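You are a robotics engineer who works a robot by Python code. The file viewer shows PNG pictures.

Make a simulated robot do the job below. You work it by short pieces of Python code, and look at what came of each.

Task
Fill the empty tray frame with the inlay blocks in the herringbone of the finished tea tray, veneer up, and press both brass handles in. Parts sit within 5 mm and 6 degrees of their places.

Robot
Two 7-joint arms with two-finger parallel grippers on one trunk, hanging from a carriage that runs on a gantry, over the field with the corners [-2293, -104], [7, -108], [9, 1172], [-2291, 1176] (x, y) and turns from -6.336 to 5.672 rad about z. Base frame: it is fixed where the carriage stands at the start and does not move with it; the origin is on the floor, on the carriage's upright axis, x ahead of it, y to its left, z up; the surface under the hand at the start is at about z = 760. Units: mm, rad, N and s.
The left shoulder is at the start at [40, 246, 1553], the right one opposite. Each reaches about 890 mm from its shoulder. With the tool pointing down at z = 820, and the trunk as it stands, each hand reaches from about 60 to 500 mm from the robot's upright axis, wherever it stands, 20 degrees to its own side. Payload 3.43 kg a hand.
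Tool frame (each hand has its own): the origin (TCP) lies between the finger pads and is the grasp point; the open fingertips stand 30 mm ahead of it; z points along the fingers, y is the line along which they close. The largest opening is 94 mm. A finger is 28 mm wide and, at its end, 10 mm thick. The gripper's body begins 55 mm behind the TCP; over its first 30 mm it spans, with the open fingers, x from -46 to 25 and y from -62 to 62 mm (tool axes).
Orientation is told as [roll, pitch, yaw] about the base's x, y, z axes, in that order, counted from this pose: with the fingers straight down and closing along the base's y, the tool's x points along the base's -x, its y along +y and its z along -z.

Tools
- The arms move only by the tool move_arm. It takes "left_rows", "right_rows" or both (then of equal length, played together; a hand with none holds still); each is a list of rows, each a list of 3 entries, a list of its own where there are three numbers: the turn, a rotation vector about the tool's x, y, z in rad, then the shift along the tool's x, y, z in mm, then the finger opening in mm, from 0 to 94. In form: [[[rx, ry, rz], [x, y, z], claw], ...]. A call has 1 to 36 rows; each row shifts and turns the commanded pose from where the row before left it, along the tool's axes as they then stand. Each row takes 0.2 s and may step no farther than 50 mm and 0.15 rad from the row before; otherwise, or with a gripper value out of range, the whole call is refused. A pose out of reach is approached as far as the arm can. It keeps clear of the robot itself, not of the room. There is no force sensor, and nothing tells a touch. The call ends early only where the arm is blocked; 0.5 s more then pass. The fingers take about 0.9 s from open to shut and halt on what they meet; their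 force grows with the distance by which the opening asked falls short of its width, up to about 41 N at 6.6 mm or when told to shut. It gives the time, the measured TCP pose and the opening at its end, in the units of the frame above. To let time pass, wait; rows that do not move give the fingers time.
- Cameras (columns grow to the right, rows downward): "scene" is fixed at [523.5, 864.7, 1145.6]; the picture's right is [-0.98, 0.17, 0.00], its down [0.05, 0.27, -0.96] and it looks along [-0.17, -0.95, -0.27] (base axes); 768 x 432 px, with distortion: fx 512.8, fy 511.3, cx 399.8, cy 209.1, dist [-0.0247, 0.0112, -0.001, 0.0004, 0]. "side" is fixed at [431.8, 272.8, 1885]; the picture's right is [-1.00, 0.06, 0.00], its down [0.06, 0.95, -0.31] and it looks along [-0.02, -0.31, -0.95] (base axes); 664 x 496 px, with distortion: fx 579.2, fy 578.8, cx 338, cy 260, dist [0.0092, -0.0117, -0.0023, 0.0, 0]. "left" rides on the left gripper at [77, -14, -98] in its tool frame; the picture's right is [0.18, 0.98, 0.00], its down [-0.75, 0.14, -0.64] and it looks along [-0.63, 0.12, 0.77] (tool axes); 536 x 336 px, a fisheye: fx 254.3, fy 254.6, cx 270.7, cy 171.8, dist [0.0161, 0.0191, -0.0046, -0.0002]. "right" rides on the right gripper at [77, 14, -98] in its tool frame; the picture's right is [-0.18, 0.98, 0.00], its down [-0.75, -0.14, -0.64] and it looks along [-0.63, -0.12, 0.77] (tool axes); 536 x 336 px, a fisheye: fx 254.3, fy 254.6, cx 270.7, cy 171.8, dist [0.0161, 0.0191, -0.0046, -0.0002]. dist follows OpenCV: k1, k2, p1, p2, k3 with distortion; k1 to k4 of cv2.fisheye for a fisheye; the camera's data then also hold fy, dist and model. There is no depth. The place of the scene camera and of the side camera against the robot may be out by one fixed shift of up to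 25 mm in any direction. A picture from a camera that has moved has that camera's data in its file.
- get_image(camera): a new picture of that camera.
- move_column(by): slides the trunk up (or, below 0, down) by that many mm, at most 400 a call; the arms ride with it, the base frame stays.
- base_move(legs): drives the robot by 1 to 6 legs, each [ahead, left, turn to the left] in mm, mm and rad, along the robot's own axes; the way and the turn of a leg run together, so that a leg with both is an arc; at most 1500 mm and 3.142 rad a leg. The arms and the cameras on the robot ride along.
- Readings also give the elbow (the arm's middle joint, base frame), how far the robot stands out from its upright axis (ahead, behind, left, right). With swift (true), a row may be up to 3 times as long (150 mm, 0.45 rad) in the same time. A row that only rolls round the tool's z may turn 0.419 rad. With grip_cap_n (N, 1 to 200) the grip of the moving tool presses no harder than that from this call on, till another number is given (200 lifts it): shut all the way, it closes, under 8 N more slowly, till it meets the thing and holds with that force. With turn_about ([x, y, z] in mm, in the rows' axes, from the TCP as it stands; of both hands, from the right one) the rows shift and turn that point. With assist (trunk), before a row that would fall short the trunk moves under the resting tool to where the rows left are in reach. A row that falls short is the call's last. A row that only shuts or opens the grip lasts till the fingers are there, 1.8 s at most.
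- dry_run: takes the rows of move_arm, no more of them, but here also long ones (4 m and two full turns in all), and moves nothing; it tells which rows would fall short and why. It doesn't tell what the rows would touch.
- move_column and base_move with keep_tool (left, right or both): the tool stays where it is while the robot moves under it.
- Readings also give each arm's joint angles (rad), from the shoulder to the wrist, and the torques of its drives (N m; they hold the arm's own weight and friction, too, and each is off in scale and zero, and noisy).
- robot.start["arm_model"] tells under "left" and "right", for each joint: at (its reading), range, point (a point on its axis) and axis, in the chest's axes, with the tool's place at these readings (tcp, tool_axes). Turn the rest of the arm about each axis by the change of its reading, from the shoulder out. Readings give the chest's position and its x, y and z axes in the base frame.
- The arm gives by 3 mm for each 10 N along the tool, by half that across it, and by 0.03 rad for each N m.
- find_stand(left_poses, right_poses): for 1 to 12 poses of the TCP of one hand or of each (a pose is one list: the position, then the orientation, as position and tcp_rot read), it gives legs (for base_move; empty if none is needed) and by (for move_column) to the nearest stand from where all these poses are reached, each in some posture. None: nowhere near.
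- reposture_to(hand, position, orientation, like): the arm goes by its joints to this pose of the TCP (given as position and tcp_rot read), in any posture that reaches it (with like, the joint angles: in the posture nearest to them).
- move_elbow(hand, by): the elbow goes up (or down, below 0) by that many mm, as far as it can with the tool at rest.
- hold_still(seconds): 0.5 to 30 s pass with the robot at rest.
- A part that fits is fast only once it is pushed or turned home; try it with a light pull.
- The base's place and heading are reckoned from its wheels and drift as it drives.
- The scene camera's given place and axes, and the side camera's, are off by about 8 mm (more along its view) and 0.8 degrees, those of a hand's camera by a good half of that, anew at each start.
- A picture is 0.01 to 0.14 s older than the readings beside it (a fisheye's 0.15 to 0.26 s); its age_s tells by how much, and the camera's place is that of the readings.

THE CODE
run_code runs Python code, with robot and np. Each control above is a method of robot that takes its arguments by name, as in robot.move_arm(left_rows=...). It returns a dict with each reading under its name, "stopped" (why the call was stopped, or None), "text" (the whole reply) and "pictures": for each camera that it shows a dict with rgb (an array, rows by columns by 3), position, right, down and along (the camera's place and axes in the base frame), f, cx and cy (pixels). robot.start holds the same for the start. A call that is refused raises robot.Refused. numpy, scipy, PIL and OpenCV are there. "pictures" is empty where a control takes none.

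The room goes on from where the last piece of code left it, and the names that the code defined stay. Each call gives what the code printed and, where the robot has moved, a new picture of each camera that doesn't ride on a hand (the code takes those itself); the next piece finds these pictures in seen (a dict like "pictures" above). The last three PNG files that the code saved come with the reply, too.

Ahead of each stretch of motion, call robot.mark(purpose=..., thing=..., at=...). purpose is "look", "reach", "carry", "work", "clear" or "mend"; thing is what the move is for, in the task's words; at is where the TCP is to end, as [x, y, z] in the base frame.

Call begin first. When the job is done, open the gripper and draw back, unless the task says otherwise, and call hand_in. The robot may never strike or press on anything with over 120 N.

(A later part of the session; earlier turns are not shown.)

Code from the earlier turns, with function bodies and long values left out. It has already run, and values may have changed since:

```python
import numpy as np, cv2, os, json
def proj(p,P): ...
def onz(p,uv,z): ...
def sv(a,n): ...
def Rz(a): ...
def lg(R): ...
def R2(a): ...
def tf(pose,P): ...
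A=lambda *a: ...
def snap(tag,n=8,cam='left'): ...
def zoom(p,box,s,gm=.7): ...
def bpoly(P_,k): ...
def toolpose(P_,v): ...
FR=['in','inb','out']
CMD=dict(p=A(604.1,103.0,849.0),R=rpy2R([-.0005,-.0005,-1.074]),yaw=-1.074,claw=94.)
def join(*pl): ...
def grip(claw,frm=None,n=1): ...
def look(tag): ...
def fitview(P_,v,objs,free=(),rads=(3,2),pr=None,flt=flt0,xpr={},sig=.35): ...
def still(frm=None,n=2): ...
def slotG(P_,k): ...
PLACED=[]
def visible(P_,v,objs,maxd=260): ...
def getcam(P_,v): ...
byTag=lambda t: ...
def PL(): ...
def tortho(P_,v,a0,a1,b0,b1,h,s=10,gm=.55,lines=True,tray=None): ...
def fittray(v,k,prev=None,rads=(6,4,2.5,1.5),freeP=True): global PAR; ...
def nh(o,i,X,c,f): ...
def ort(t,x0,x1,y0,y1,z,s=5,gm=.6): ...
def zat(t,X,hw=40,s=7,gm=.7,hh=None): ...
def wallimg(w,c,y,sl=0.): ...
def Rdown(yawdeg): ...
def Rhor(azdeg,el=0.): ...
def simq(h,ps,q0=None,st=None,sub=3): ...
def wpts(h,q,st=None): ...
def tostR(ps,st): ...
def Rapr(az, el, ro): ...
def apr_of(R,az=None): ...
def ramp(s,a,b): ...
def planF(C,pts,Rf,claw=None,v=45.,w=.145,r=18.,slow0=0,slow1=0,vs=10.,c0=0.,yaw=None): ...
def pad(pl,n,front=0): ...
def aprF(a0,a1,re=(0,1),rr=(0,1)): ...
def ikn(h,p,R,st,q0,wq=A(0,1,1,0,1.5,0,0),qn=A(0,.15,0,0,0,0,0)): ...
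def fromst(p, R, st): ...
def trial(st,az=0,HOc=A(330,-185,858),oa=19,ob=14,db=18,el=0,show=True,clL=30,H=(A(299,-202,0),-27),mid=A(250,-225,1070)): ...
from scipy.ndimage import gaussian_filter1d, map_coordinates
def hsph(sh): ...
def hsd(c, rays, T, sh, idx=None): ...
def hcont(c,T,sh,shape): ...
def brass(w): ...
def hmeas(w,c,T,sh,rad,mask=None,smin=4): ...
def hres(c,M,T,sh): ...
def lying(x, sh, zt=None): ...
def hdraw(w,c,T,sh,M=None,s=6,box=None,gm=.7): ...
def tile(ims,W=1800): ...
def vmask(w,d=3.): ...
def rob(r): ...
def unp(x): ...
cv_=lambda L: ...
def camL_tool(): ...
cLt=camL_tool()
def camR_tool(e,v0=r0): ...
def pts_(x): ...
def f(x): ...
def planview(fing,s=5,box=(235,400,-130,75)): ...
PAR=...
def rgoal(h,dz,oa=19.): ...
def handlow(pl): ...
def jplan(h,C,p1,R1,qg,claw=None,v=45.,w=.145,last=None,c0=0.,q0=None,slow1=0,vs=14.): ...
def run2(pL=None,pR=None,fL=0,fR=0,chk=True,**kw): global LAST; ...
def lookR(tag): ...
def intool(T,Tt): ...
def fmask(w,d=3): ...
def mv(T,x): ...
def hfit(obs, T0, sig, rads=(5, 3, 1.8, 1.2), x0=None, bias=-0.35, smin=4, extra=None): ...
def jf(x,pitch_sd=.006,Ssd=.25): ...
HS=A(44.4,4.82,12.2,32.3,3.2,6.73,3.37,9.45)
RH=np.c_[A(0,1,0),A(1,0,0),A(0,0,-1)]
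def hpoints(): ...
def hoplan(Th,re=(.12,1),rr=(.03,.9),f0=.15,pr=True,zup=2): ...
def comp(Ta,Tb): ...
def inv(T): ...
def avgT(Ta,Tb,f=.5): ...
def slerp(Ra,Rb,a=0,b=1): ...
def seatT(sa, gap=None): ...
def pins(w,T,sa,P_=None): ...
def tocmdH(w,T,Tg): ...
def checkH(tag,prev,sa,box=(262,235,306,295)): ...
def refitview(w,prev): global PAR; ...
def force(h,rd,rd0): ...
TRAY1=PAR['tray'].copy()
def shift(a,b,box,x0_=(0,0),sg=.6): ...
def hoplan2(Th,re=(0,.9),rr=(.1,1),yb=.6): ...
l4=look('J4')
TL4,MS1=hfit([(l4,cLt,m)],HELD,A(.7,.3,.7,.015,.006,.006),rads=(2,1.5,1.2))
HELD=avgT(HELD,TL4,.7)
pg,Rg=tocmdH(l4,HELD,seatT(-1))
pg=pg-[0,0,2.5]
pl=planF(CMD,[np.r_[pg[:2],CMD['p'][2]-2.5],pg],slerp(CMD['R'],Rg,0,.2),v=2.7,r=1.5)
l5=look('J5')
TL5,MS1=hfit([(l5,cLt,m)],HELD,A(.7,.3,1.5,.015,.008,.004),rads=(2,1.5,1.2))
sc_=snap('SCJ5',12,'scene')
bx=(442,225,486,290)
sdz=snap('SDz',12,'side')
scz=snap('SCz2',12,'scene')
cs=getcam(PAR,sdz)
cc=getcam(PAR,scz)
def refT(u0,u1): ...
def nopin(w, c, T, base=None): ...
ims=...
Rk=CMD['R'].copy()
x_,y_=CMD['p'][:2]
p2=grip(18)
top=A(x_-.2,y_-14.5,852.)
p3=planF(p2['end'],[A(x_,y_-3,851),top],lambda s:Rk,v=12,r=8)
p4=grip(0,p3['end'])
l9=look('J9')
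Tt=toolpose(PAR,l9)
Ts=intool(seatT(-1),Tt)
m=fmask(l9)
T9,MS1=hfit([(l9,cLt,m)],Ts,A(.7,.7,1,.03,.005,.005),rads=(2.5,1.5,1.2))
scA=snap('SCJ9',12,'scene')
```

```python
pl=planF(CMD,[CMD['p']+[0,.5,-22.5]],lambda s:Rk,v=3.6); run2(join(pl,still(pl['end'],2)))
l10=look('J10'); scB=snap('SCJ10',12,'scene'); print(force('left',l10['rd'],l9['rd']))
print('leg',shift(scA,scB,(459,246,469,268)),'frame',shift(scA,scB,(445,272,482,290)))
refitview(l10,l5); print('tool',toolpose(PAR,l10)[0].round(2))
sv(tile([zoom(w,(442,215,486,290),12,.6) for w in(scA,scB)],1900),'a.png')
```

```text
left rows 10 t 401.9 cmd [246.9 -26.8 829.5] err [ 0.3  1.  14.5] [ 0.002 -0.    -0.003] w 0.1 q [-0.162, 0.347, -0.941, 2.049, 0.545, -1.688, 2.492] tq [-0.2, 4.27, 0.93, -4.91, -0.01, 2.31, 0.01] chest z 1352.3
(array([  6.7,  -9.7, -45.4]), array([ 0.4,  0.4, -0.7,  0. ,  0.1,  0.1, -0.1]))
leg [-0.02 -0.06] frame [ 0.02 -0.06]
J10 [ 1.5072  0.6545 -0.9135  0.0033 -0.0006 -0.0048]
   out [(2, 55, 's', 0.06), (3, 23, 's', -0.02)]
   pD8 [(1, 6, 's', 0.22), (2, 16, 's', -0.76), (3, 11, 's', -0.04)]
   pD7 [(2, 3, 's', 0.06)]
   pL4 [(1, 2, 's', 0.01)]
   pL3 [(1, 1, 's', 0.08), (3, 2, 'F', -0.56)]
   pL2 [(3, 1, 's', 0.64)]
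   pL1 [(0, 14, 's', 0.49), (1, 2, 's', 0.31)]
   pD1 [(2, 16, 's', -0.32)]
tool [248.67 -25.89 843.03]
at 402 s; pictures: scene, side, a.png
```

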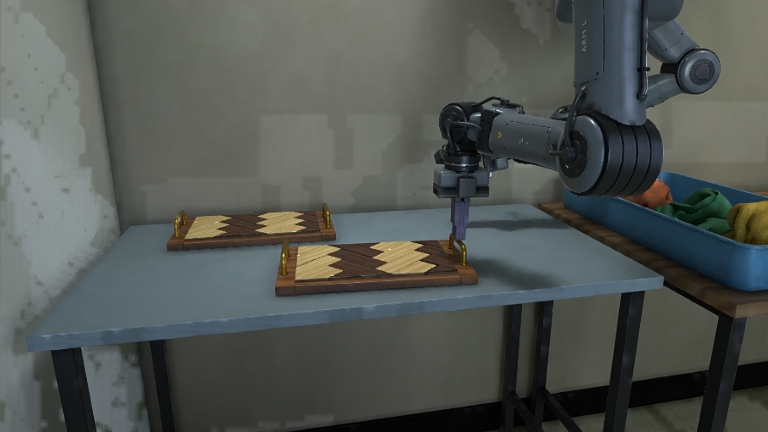

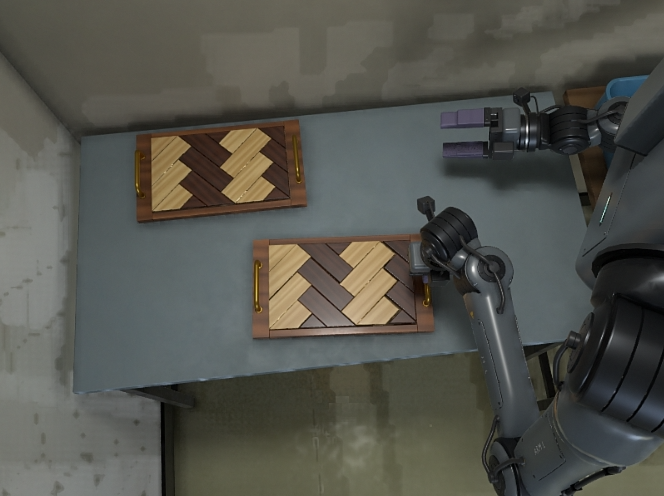

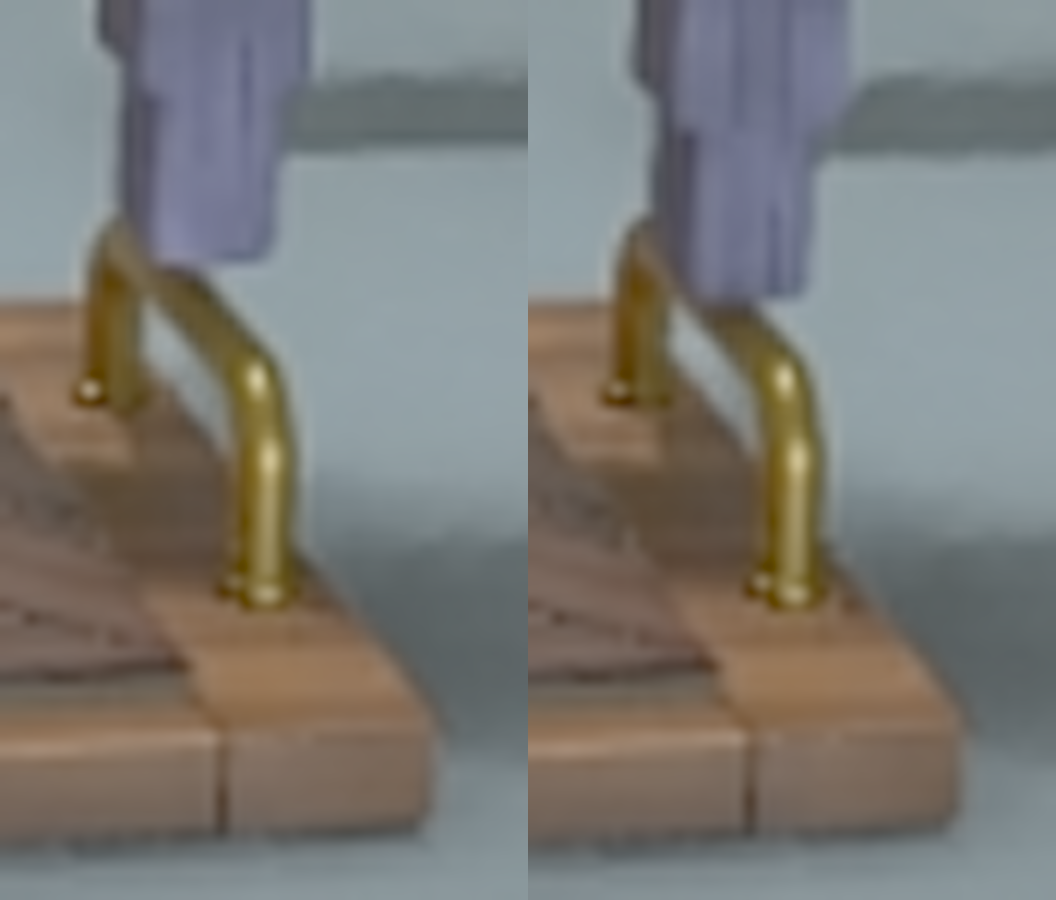

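```python
end=A(225,150,893)
pl=planF(CMD,[A(CMD['p'][0],CMD['p'][1],880),end],slerp(CMD['R'],Rdown(70),.3,1),claw=94,c0=.18,v=35,r=22,slow0=16,vs=8,yaw=np.radians(70)); pl=join(pl,still(pl['end'],2))
print(simq('left',pl['ps'],sub=1)[-1].round(2))
robot.mark(purpose='clear',thing='tea tray',at=[float(x) for x in end])
run2(pl)
sdF=snap('SDF',16,'side'); scF=snap('SCF',16,'scene'); lF=look('FIN')
def topview(w,tr,h=21.8,s=4):
    xs=-185+(np.arange(370*s)+.5)/s; ys=108-(np.arange(216*s)+.5)/s; X,Y=np.meshgrid(xs,ys); W_=tf(tr,np.stack([X,Y],-1))
    uv=proj(getcam(PAR,w),np.concatenate([W_,np.full(X.shape+(1,),PAR['zt'][0]+h)],-1)).astype(np.float32); o=cv2.remap(w['rgbf'],uv[...,0],uv[...,1],cv2.INTER_CUBIC)
    return (255*np.clip(o/255,0,1)**.65).astype(np.uint8).copy()
o=topview(sdF,PAR['tray']); o2=topview(sdF,A(647.5,-292,.046))
for im in(o,o2):
    for kk in PLACED:
        P=tf(np.r_[slotG(PAR,kk),0],bpoly(PAR,kk))
        for p_ in P: cv2.circle(im,(int((p_[0]+185)*4),int((108-p_[1])*4)),3,(0,255,255),-1)
sv(np.vstack([o,o2]),'a.png'); sv(zoom(scF,(150,185,500,310),5,.7),'b.png'); sv(zoom(lF,(0,0,536,300),3,.65),'c.png')
```

```text
[-0.71  0.64 -0.63  2.47  0.78 -1.54  1.81  0.11]
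left rows 12 t 404.4 cmd [225. 150. 893.] err [ 3.8  1.  -1. ] [-0.004 -0.004  0.003] w 93.7 q [-0.759, 0.599, -0.576, 2.468, 0.768, -1.52, 1.758] tq [-2.7, 3.83, 0.54, 8.4, -0.17, -0.13, 0.12] chest z 1353.2
at 404 s; pictures: scene, side, a.png, b.png, c.png
```

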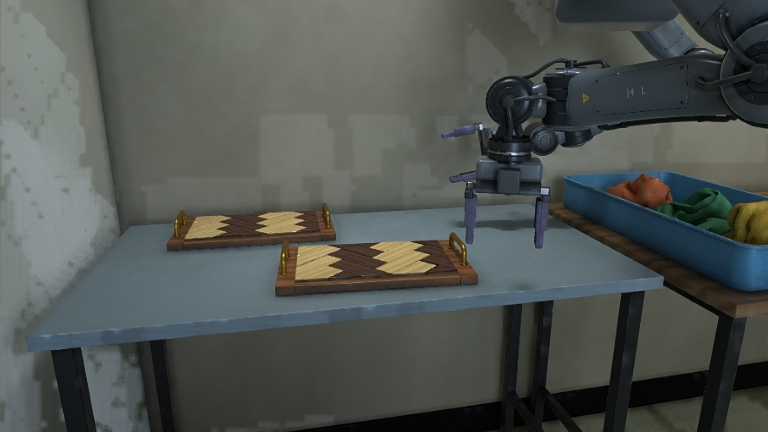

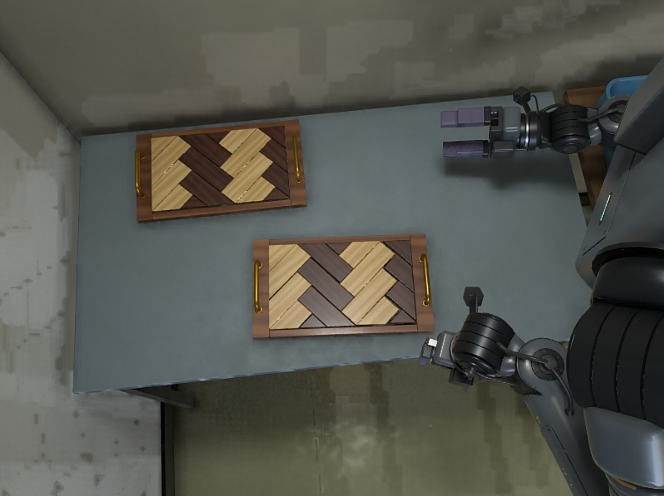

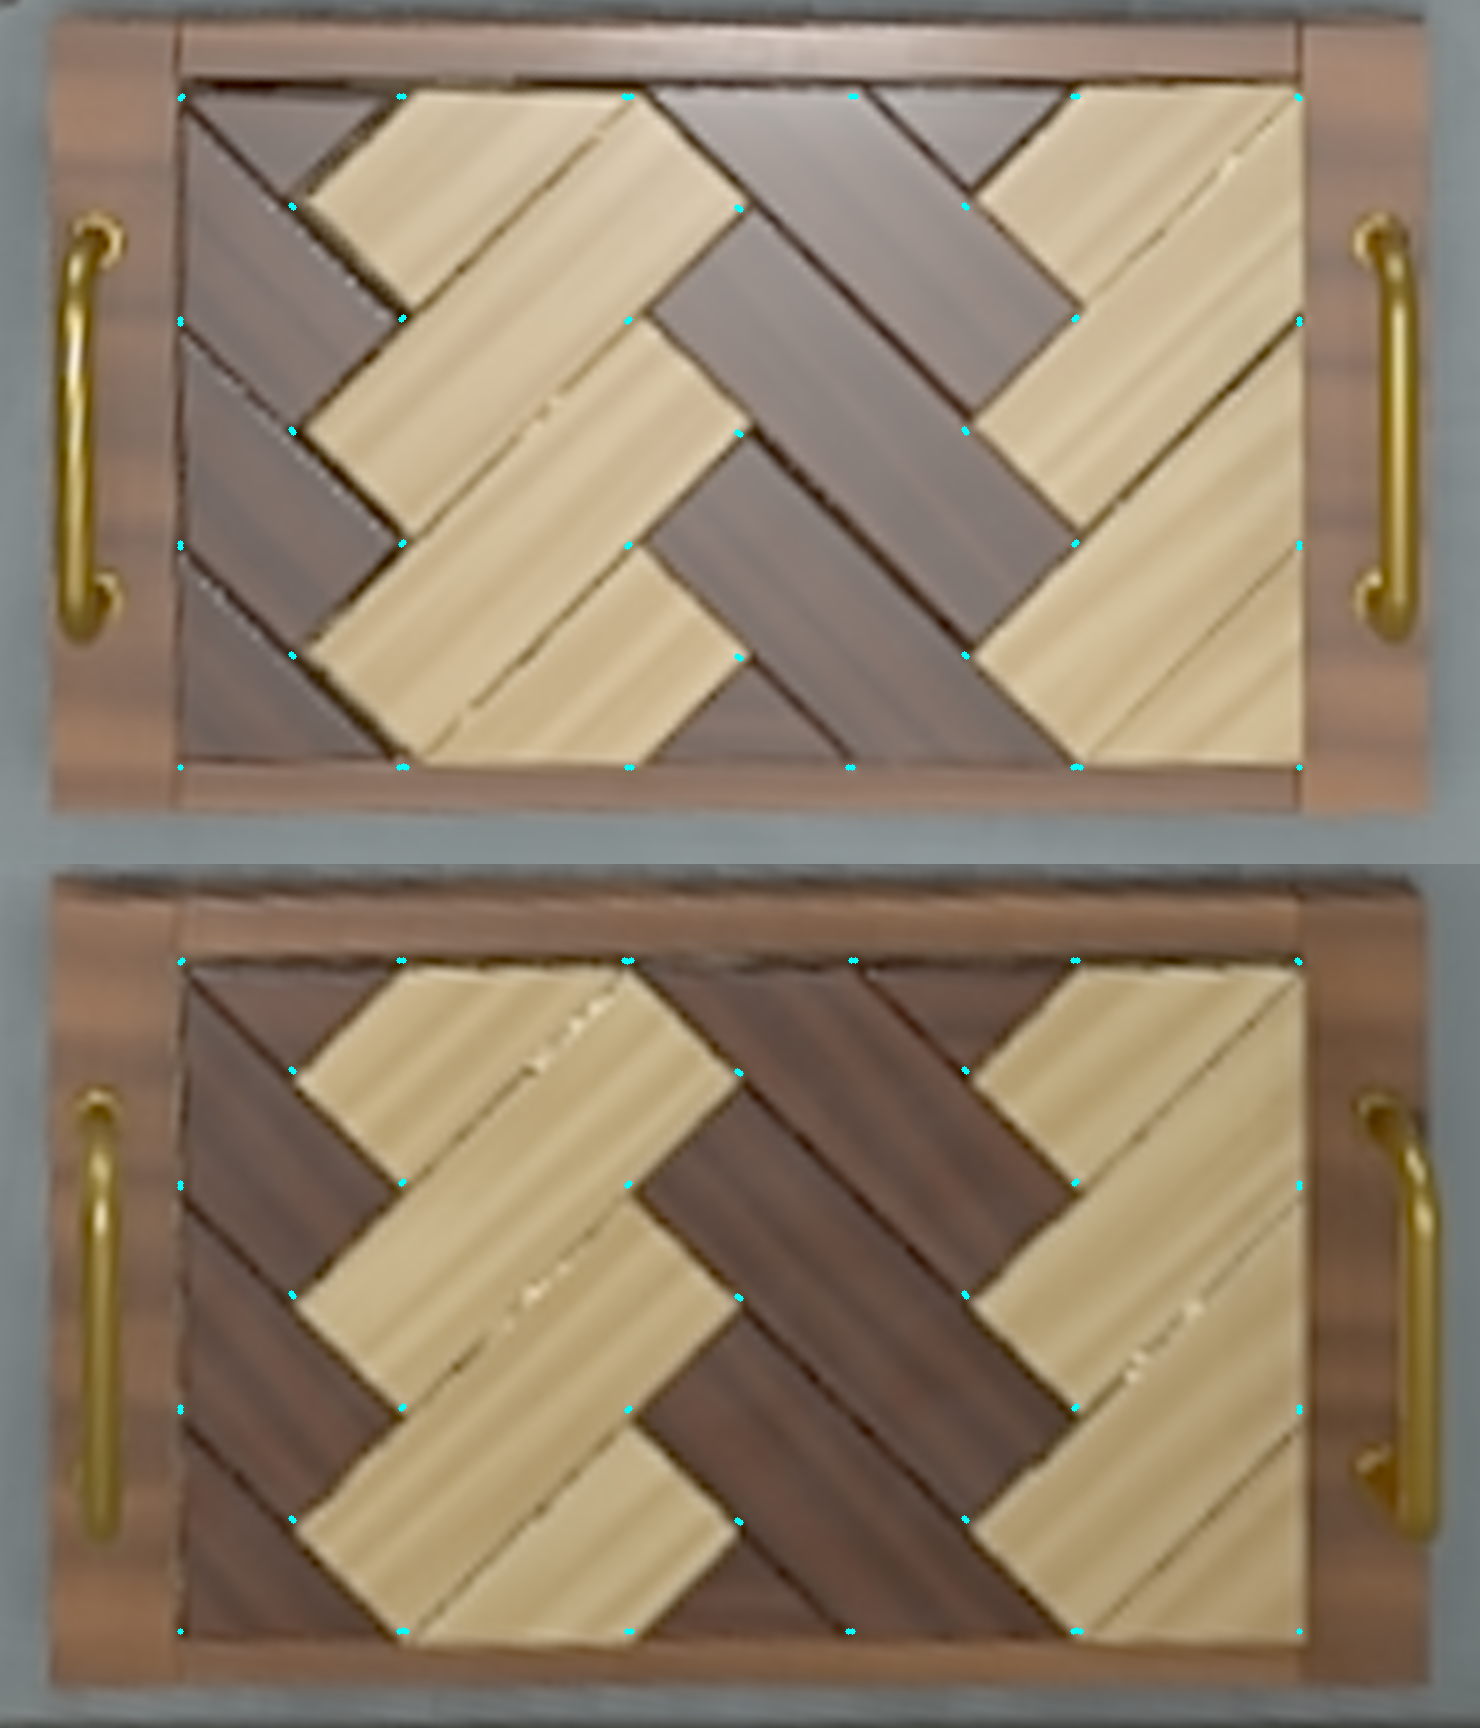

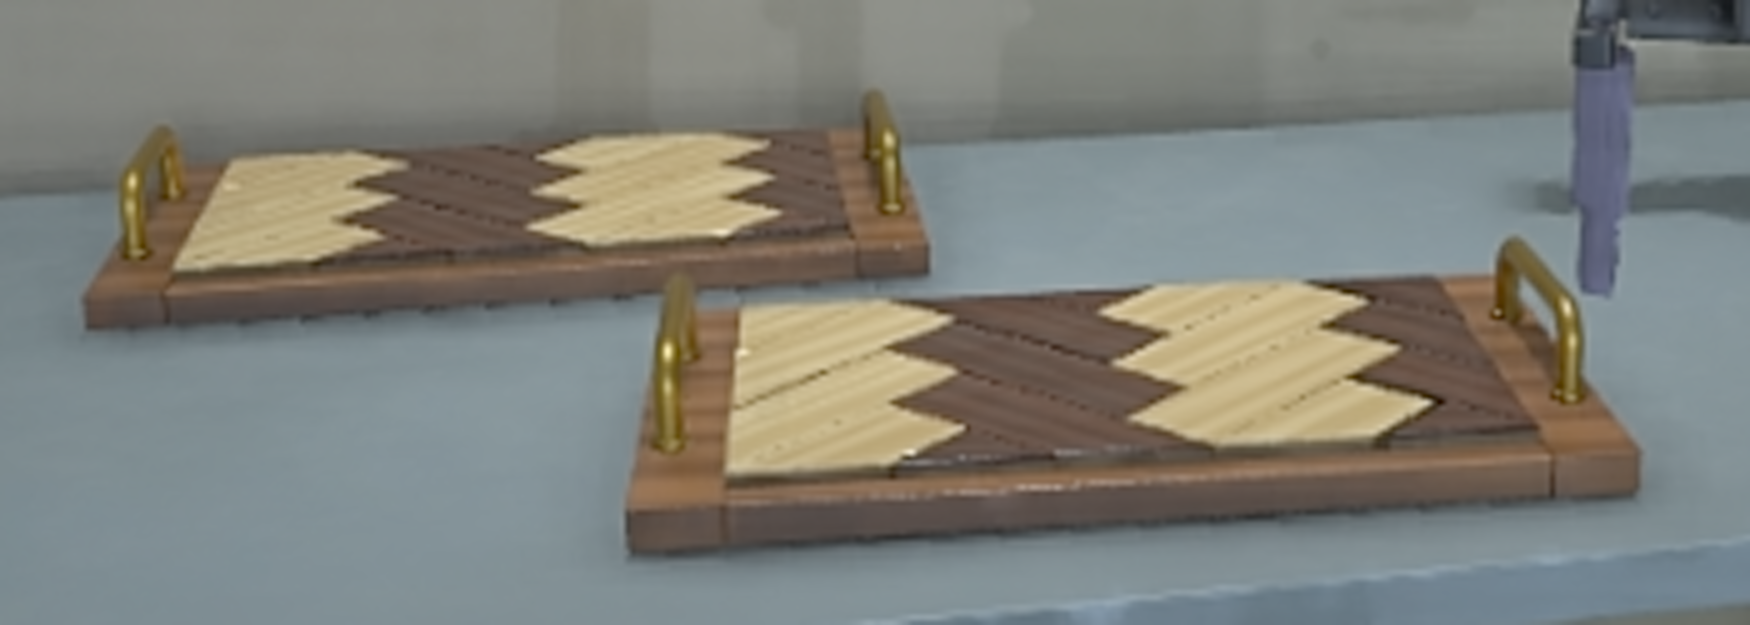

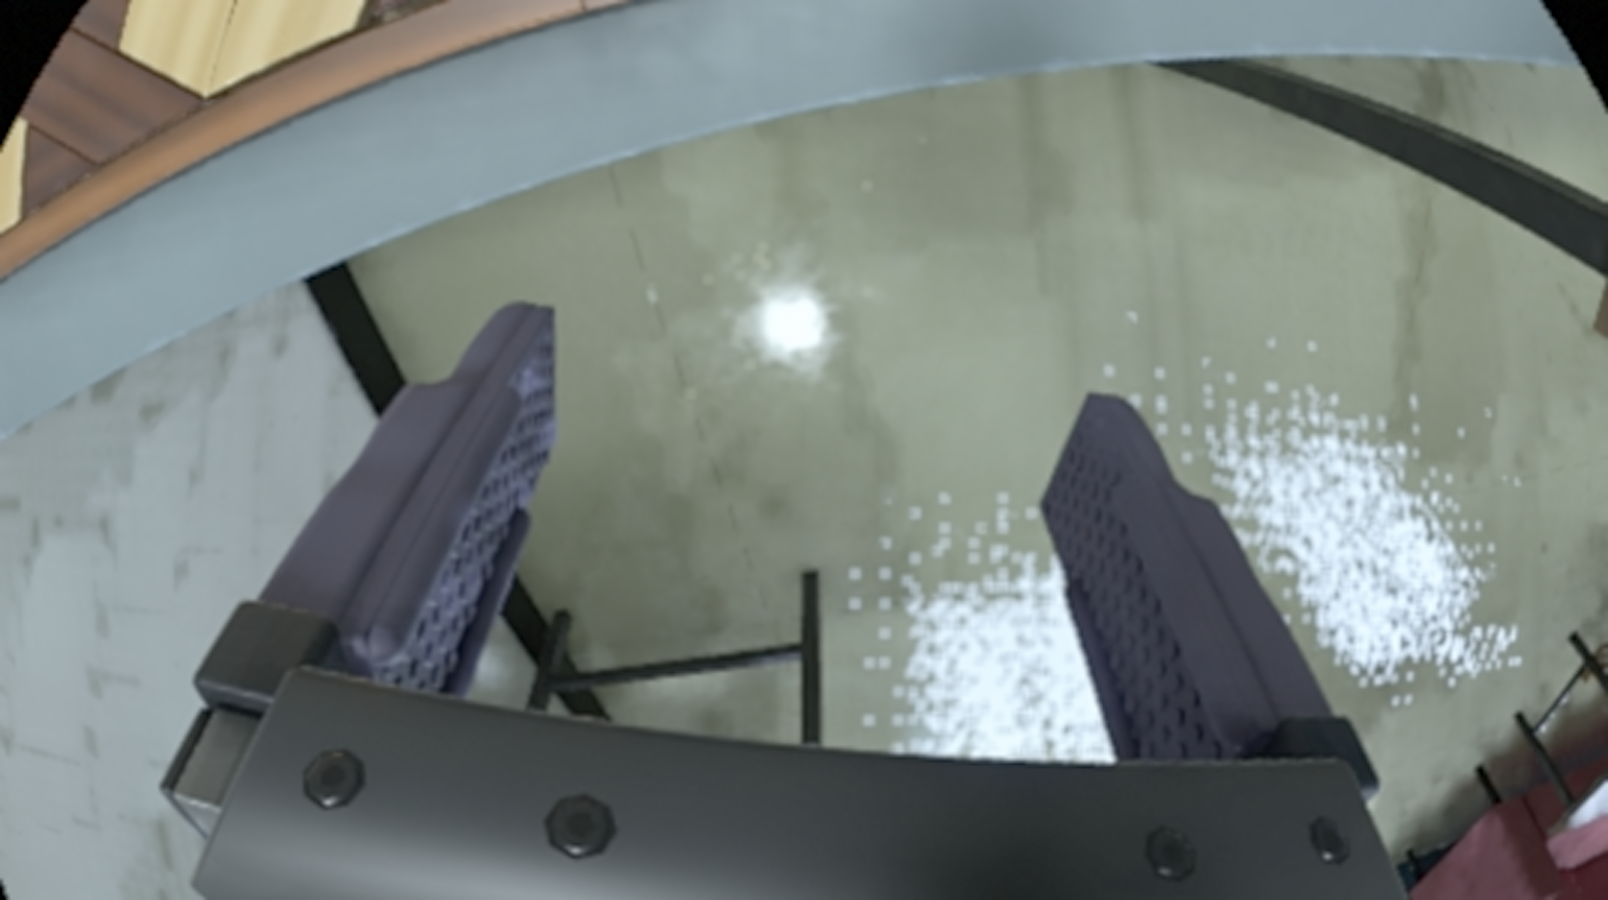

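```python
def prof(w,tr,P0,P1,n,h,offs,ch):
    t=np.linspace(.2,.8,25)[:,None]; P=P0+(P1-P0)*t; G=P[None]+offs[:,None,None]*n; W_=tf(tr,G); uv=proj(getcam(PAR,w),np.concatenate([W_,np.full(G.shape[:2]+(1,),PAR['zt'][0]+h)],-1))
    return map_coordinates(ch,[uv[...,1],uv[...,0]],order=3).mean(1)
offs=np.arange(-9,9.01,.1); F_=sdF['rgbf'].astype(float); lum=F_.mean(2); red=F_[...,0]-F_[...,2]
def edge(w,tr,P0,P1,n,h,ch,lim=7):
    g=-gaussian_filter1d(prof(w,tr,P0,P1,n,h,offs,ch),5,order=1); g[np.abs(offs)>lim]=-9; return offs[np.argmax(g)]
def regi(tr):
    Lo,Wo=PAR['Lo'][0],PAR['Wo'][0]; tr=np.array(tr,float)
    for it in range(3):
        ea=[edge(sdF,tr,A(s*Lo,y0),A(s*Lo,y1),A(s,0),15.9,red) for s in(1,-1) for y0,y1 in((55,100),(-100,-55))]
        eb=[edge(sdF,tr,A(x0,-Wo),A(x1,-Wo),A(0,-1),15.9,red) for x0,x1 in((0,150),(-150,0))]
        da=(ea[0]+ea[1]-ea[2]-ea[3])/4; db=-(eb[0]+eb[1])/2; dth=-(eb[0]-eb[1])/150; tr=tr+np.r_[R2(tr[2])@A(da,db),dth]
    return tr
trM=regi(PAR['tray']); trF=regi(A(647.5,-294,.046)); print(trM.round(3),trF.round(3),'frame moved',(trM-regi(TRAY1)*0-TRAY1).round(3))
res={}
for kk in sorted(k_ for k_ in PLACED if k_[0]=='L'):
    P=tf(np.r_[slotG(PAR,kk),0],bpoly(PAR,kk)); c0=P.mean(0); out=[]
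    for i in range(len(P)):
        a_,b_=P[i],P[(i+1)%len(P)]; e=(b_-a_)/np.linalg.norm(b_-a_); n=A(e[1],-e[0]); n=n*np.sign(n@(a_-c0))
        if np.linalg.norm(b_-a_)>100 or (np.linalg.norm(b_-a_)>45 and min(abs(n))>.3):
            segs=[(a_+e*j*39.7,a_+e*(j+1)*39.7) for j in range(int(round(np.linalg.norm(b_-a_)/39.7)))]
        else: segs=[(a_,b_)]
        for s0,s1 in segs:
            pf=prof(sdF,trF,s0,s1,n,21.8,offs,lum)
            if pf[:30].mean()-pf[-30:].mean()<25: continue
            out.append((n,edge(sdF,trM,s0,s1,n,21.8,lum)-edge(sdF,trF,s0,s1,n,21.8,lum)))
    N_=np.array([o[0] for o in out]); d_=np.array([o[1] for o in out]); x=np.linalg.lstsq(N_,d_,rcond=None)[0]; print(kk,'against the finished tray',x.round(1),'size',round(float(np.linalg.norm(x)),1),'edges',len(out),'| hand camera',(PAR['p'+kk][:2]-slotG(PAR,kk)).round(1))
print({kk:(round(float(np.linalg.norm(PAR['p'+kk][:2]-slotG(PAR,kk))),1),round(float(np.degrees(PAR['p'+kk][2])),1)) for kk in PLACED})
print('finished tray moved (px)',shift(byTag('a1side'),sdF,(135,120,310,225)))
```

```text
[411.365 -29.201  -0.022] [ 648.447 -294.457    0.047] frame moved [-1.544  1.956  0.004]
L1 against the finished tray [ 4.2 -0.5] size 4.3 edges 3 | hand camera [ 3.1 -0.8]
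L2 against the finished tray [ 3.3 -0.5] size 3.4 edges 4 | hand camera [ 3.2 -1.2]
L3 against the finished tray [4.1 0.4] size 4.1 edges 4 | hand camera [2.9 0.3]
L4 against the finished tray [ 2.9 -0.2] size 2.9 edges 3 | hand camera [ 2.  -0.9]
L5 against the finished tray [2.3 0.9] size 2.5 edges 3 | hand camera [1.5 0.3]
L6 against the finished tray [1.3 0.8] size 1.6 edges 3 | hand camera [ 1.6 -1.2]
L7 against the finished tray [ 0.9 -0.8] size 1.2 edges 3 | hand camera [ 0.9 -1. ]
L8 against the finished tray [ 0.3 -0.2] size 0.4 edges 2 | hand camera [ 1.8 -0.7]
{'L8': (1.9, -0.1), 'L7': (1.3, 0.1), 'L6': (2.0, 0.0), 'L5': (1.5, 0.0), 'D9': (2.8, 0.1), 'D8': (2.9, 0.5), 'D7': (2.1, -0.3), 'D6': (1.6, 0.1), 'D5': (1.6, -0.0), 'L4': (2.2, -0.0), 'L3': (2.9, -0.0), 'L2': (3.4, 0.2), 'L1': (3.2, -0.9), 'D4': (1.7, 0.2), 'D3': (1.2, 0.0), 'D2': (2.7, 0.0), 'D1': (2.7, -0.4)}
finished tray moved (px) [ 0.   -0.01]
at 404 s; pictures: none, as the robot has not moved
```

```python
ims=[]
for t in('J9','J5'):
    w=byTag(t); Q=dict(PAR); key='v'+t
    ob=FR+visible(Q,w,PL()); fr=[o for o in('pL1','pL2','pL3','pD1','pD2','pD3','pD8','pD7') if o in ob]
    Q=fitview(Q,w,ob,free=fr,flt=nh,rads=(2,1.5),pr=(PAR[key].copy(),A(1.5,1.5,1.,.003,.003,.004)),xpr={o:(PAR[o].copy(),A(1.2,1.2,.012)) for o in fr})
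    print(t,{o:np.r_[Q[o][:2]-slotG(Q,o[1:]),np.degrees(Q[o][2])].round(1).tolist() for o in fr})
    o,xs,ys=tortho(PAR,w,-178,-20,-70,102,21.8,s=6); o=(255*np.clip(o/255,0,1)**.55).astype(np.uint8).copy()
    for kk in PLACED:
        P=tf(np.r_[slotG(PAR,kk),0],bpoly(PAR,kk)); cv2.polylines(o,[np.c_[(P[:,0]+178)*6,(102-P[:,1])*6].round().astype(np.int32)],True,(0,255,255),1)
    cv2.line(o,(20,20),(50,20),(255,0,0),3); ims.append(o)
    # light blocks' edges against the dark joints, from their nominal lines
    lumw=w['rgbf'].astype(float).mean(2)
    for kk in('L1','L2','L3'):
        P=tf(np.r_[slotG(PAR,kk),0],bpoly(PAR,kk)); c0=P.mean(0); out=[]
        for i in range(len(P)):
            a_,b_=P[i],P[(i+1)%len(P)]; L_=np.linalg.norm(b_-a_); e=(b_-a_)/L_; n=A(e[1],-e[0]); n=n*np.sign(n@(a_-c0))
            if min(abs(n))<.3: continue
            for j in range(max(1,int(round(L_/39.7)))):
                s0,s1=a_+e*j*39.7,a_+e*min(L_,(j+1)*39.7); uv=proj(getcam(PAR,w),np.r_[tf(PAR['tray'],((s0+s1)/2)[None])[0],783.6][None])[0]
                if not(25<uv[0]<260 and 12<uv[1]<200): continue
                pf=prof(w,PAR['tray'],s0,s1,n,21.8,offs,lumw)
                if pf[:30].mean()-pf[-30:].mean()>25: out.append((n.round(1).tolist(),round(float(edge(w,PAR['tray'],s0,s1,n,21.8,lumw)),1)))
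        print('   ',kk,out)
sv(np.hstack(ims),'a.png')
```

```text
J9 {'pL1': [3.3, -0.4, -1.0], 'pL2': [2.9, -0.9, 0.2], 'pL3': [3.5, -0.3, 0.1], 'pD1': [-2.1, -2.1, 0.0], 'pD2': [0.2, -2.7, 0.0], 'pD3': [-0.2, -1.2, 0.0], 'pD8': [2.3, 0.4, -0.1], 'pD7': [1.8, -0.4, -0.3]}
    L1 [([-0.7, 0.7], -3.0), ([-0.7, -0.7], -1.7)]
    L2 [([-0.7, -0.7], -1.1), ([0.7, -0.7], 2.7), ([0.7, 0.7], 1.0), ([-0.7, 0.7], -2.8)]
    L3 [([0.7, -0.7], 1.9), ([0.7, 0.7], 1.9), ([-0.7, 0.7], -2.5)]
J5 {'pL1': [3.7, -0.5, -1.0], 'pL2': [3.2, -1.2, 0.2], 'pL3': [3.5, -0.3, 0.2], 'pD1': [-2.1, -2.1, 0.1], 'pD2': [1.1, -1.8, -0.1], 'pD3': [0.1, -0.9, -0.0], 'pD8': [1.9, 0.6, 0.5], 'pD7': [2.1, -0.1, -0.3]}
    L1 [([-0.7, 0.7], -3.4), ([-0.7, -0.7], -1.7)]
    L2 [([-0.7, -0.7], -0.9), ([0.7, -0.7], 3.5), ([0.7, 0.7], 1.4), ([-0.7, 0.7], -3.2)]
    L3 [([0.7, -0.7], 2.2), ([0.7, -0.7], 2.6), ([0.7, 0.7], 2.0)]
at 404 s; pictures: a.png
```

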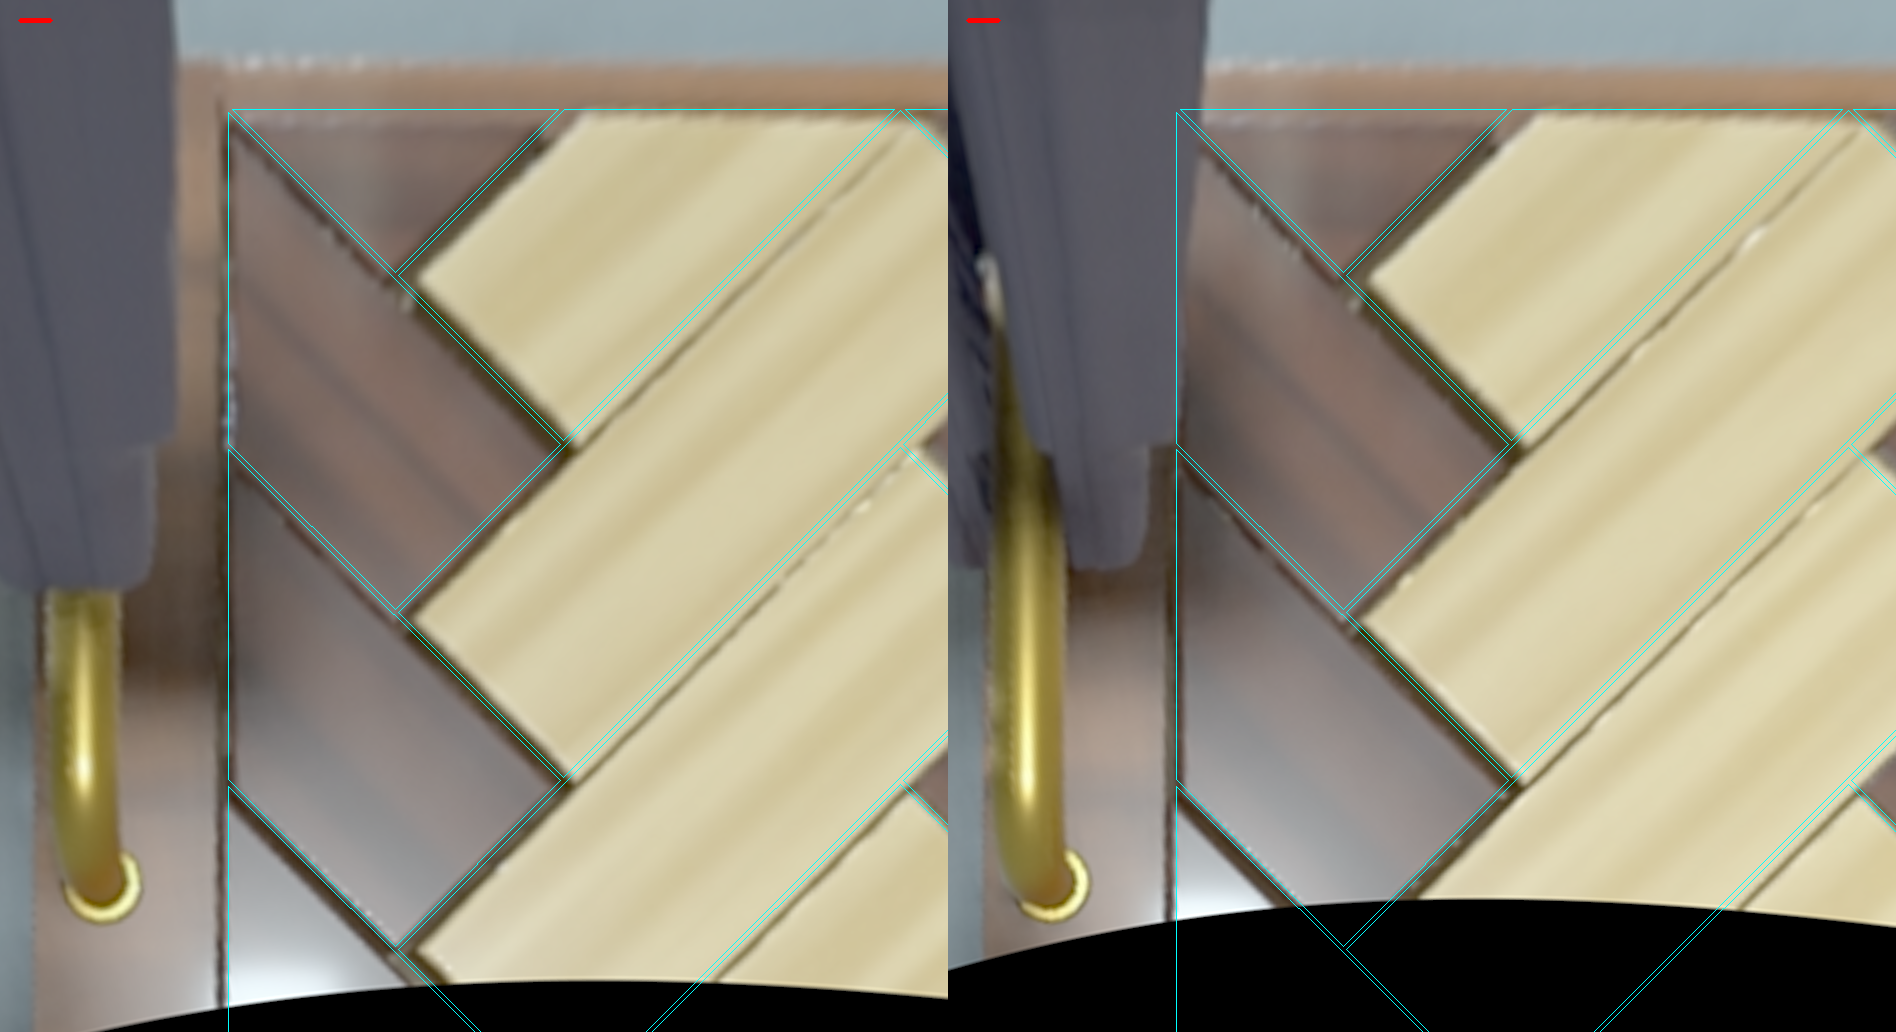

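Request:
hand_in()

```text
Handed in.
```

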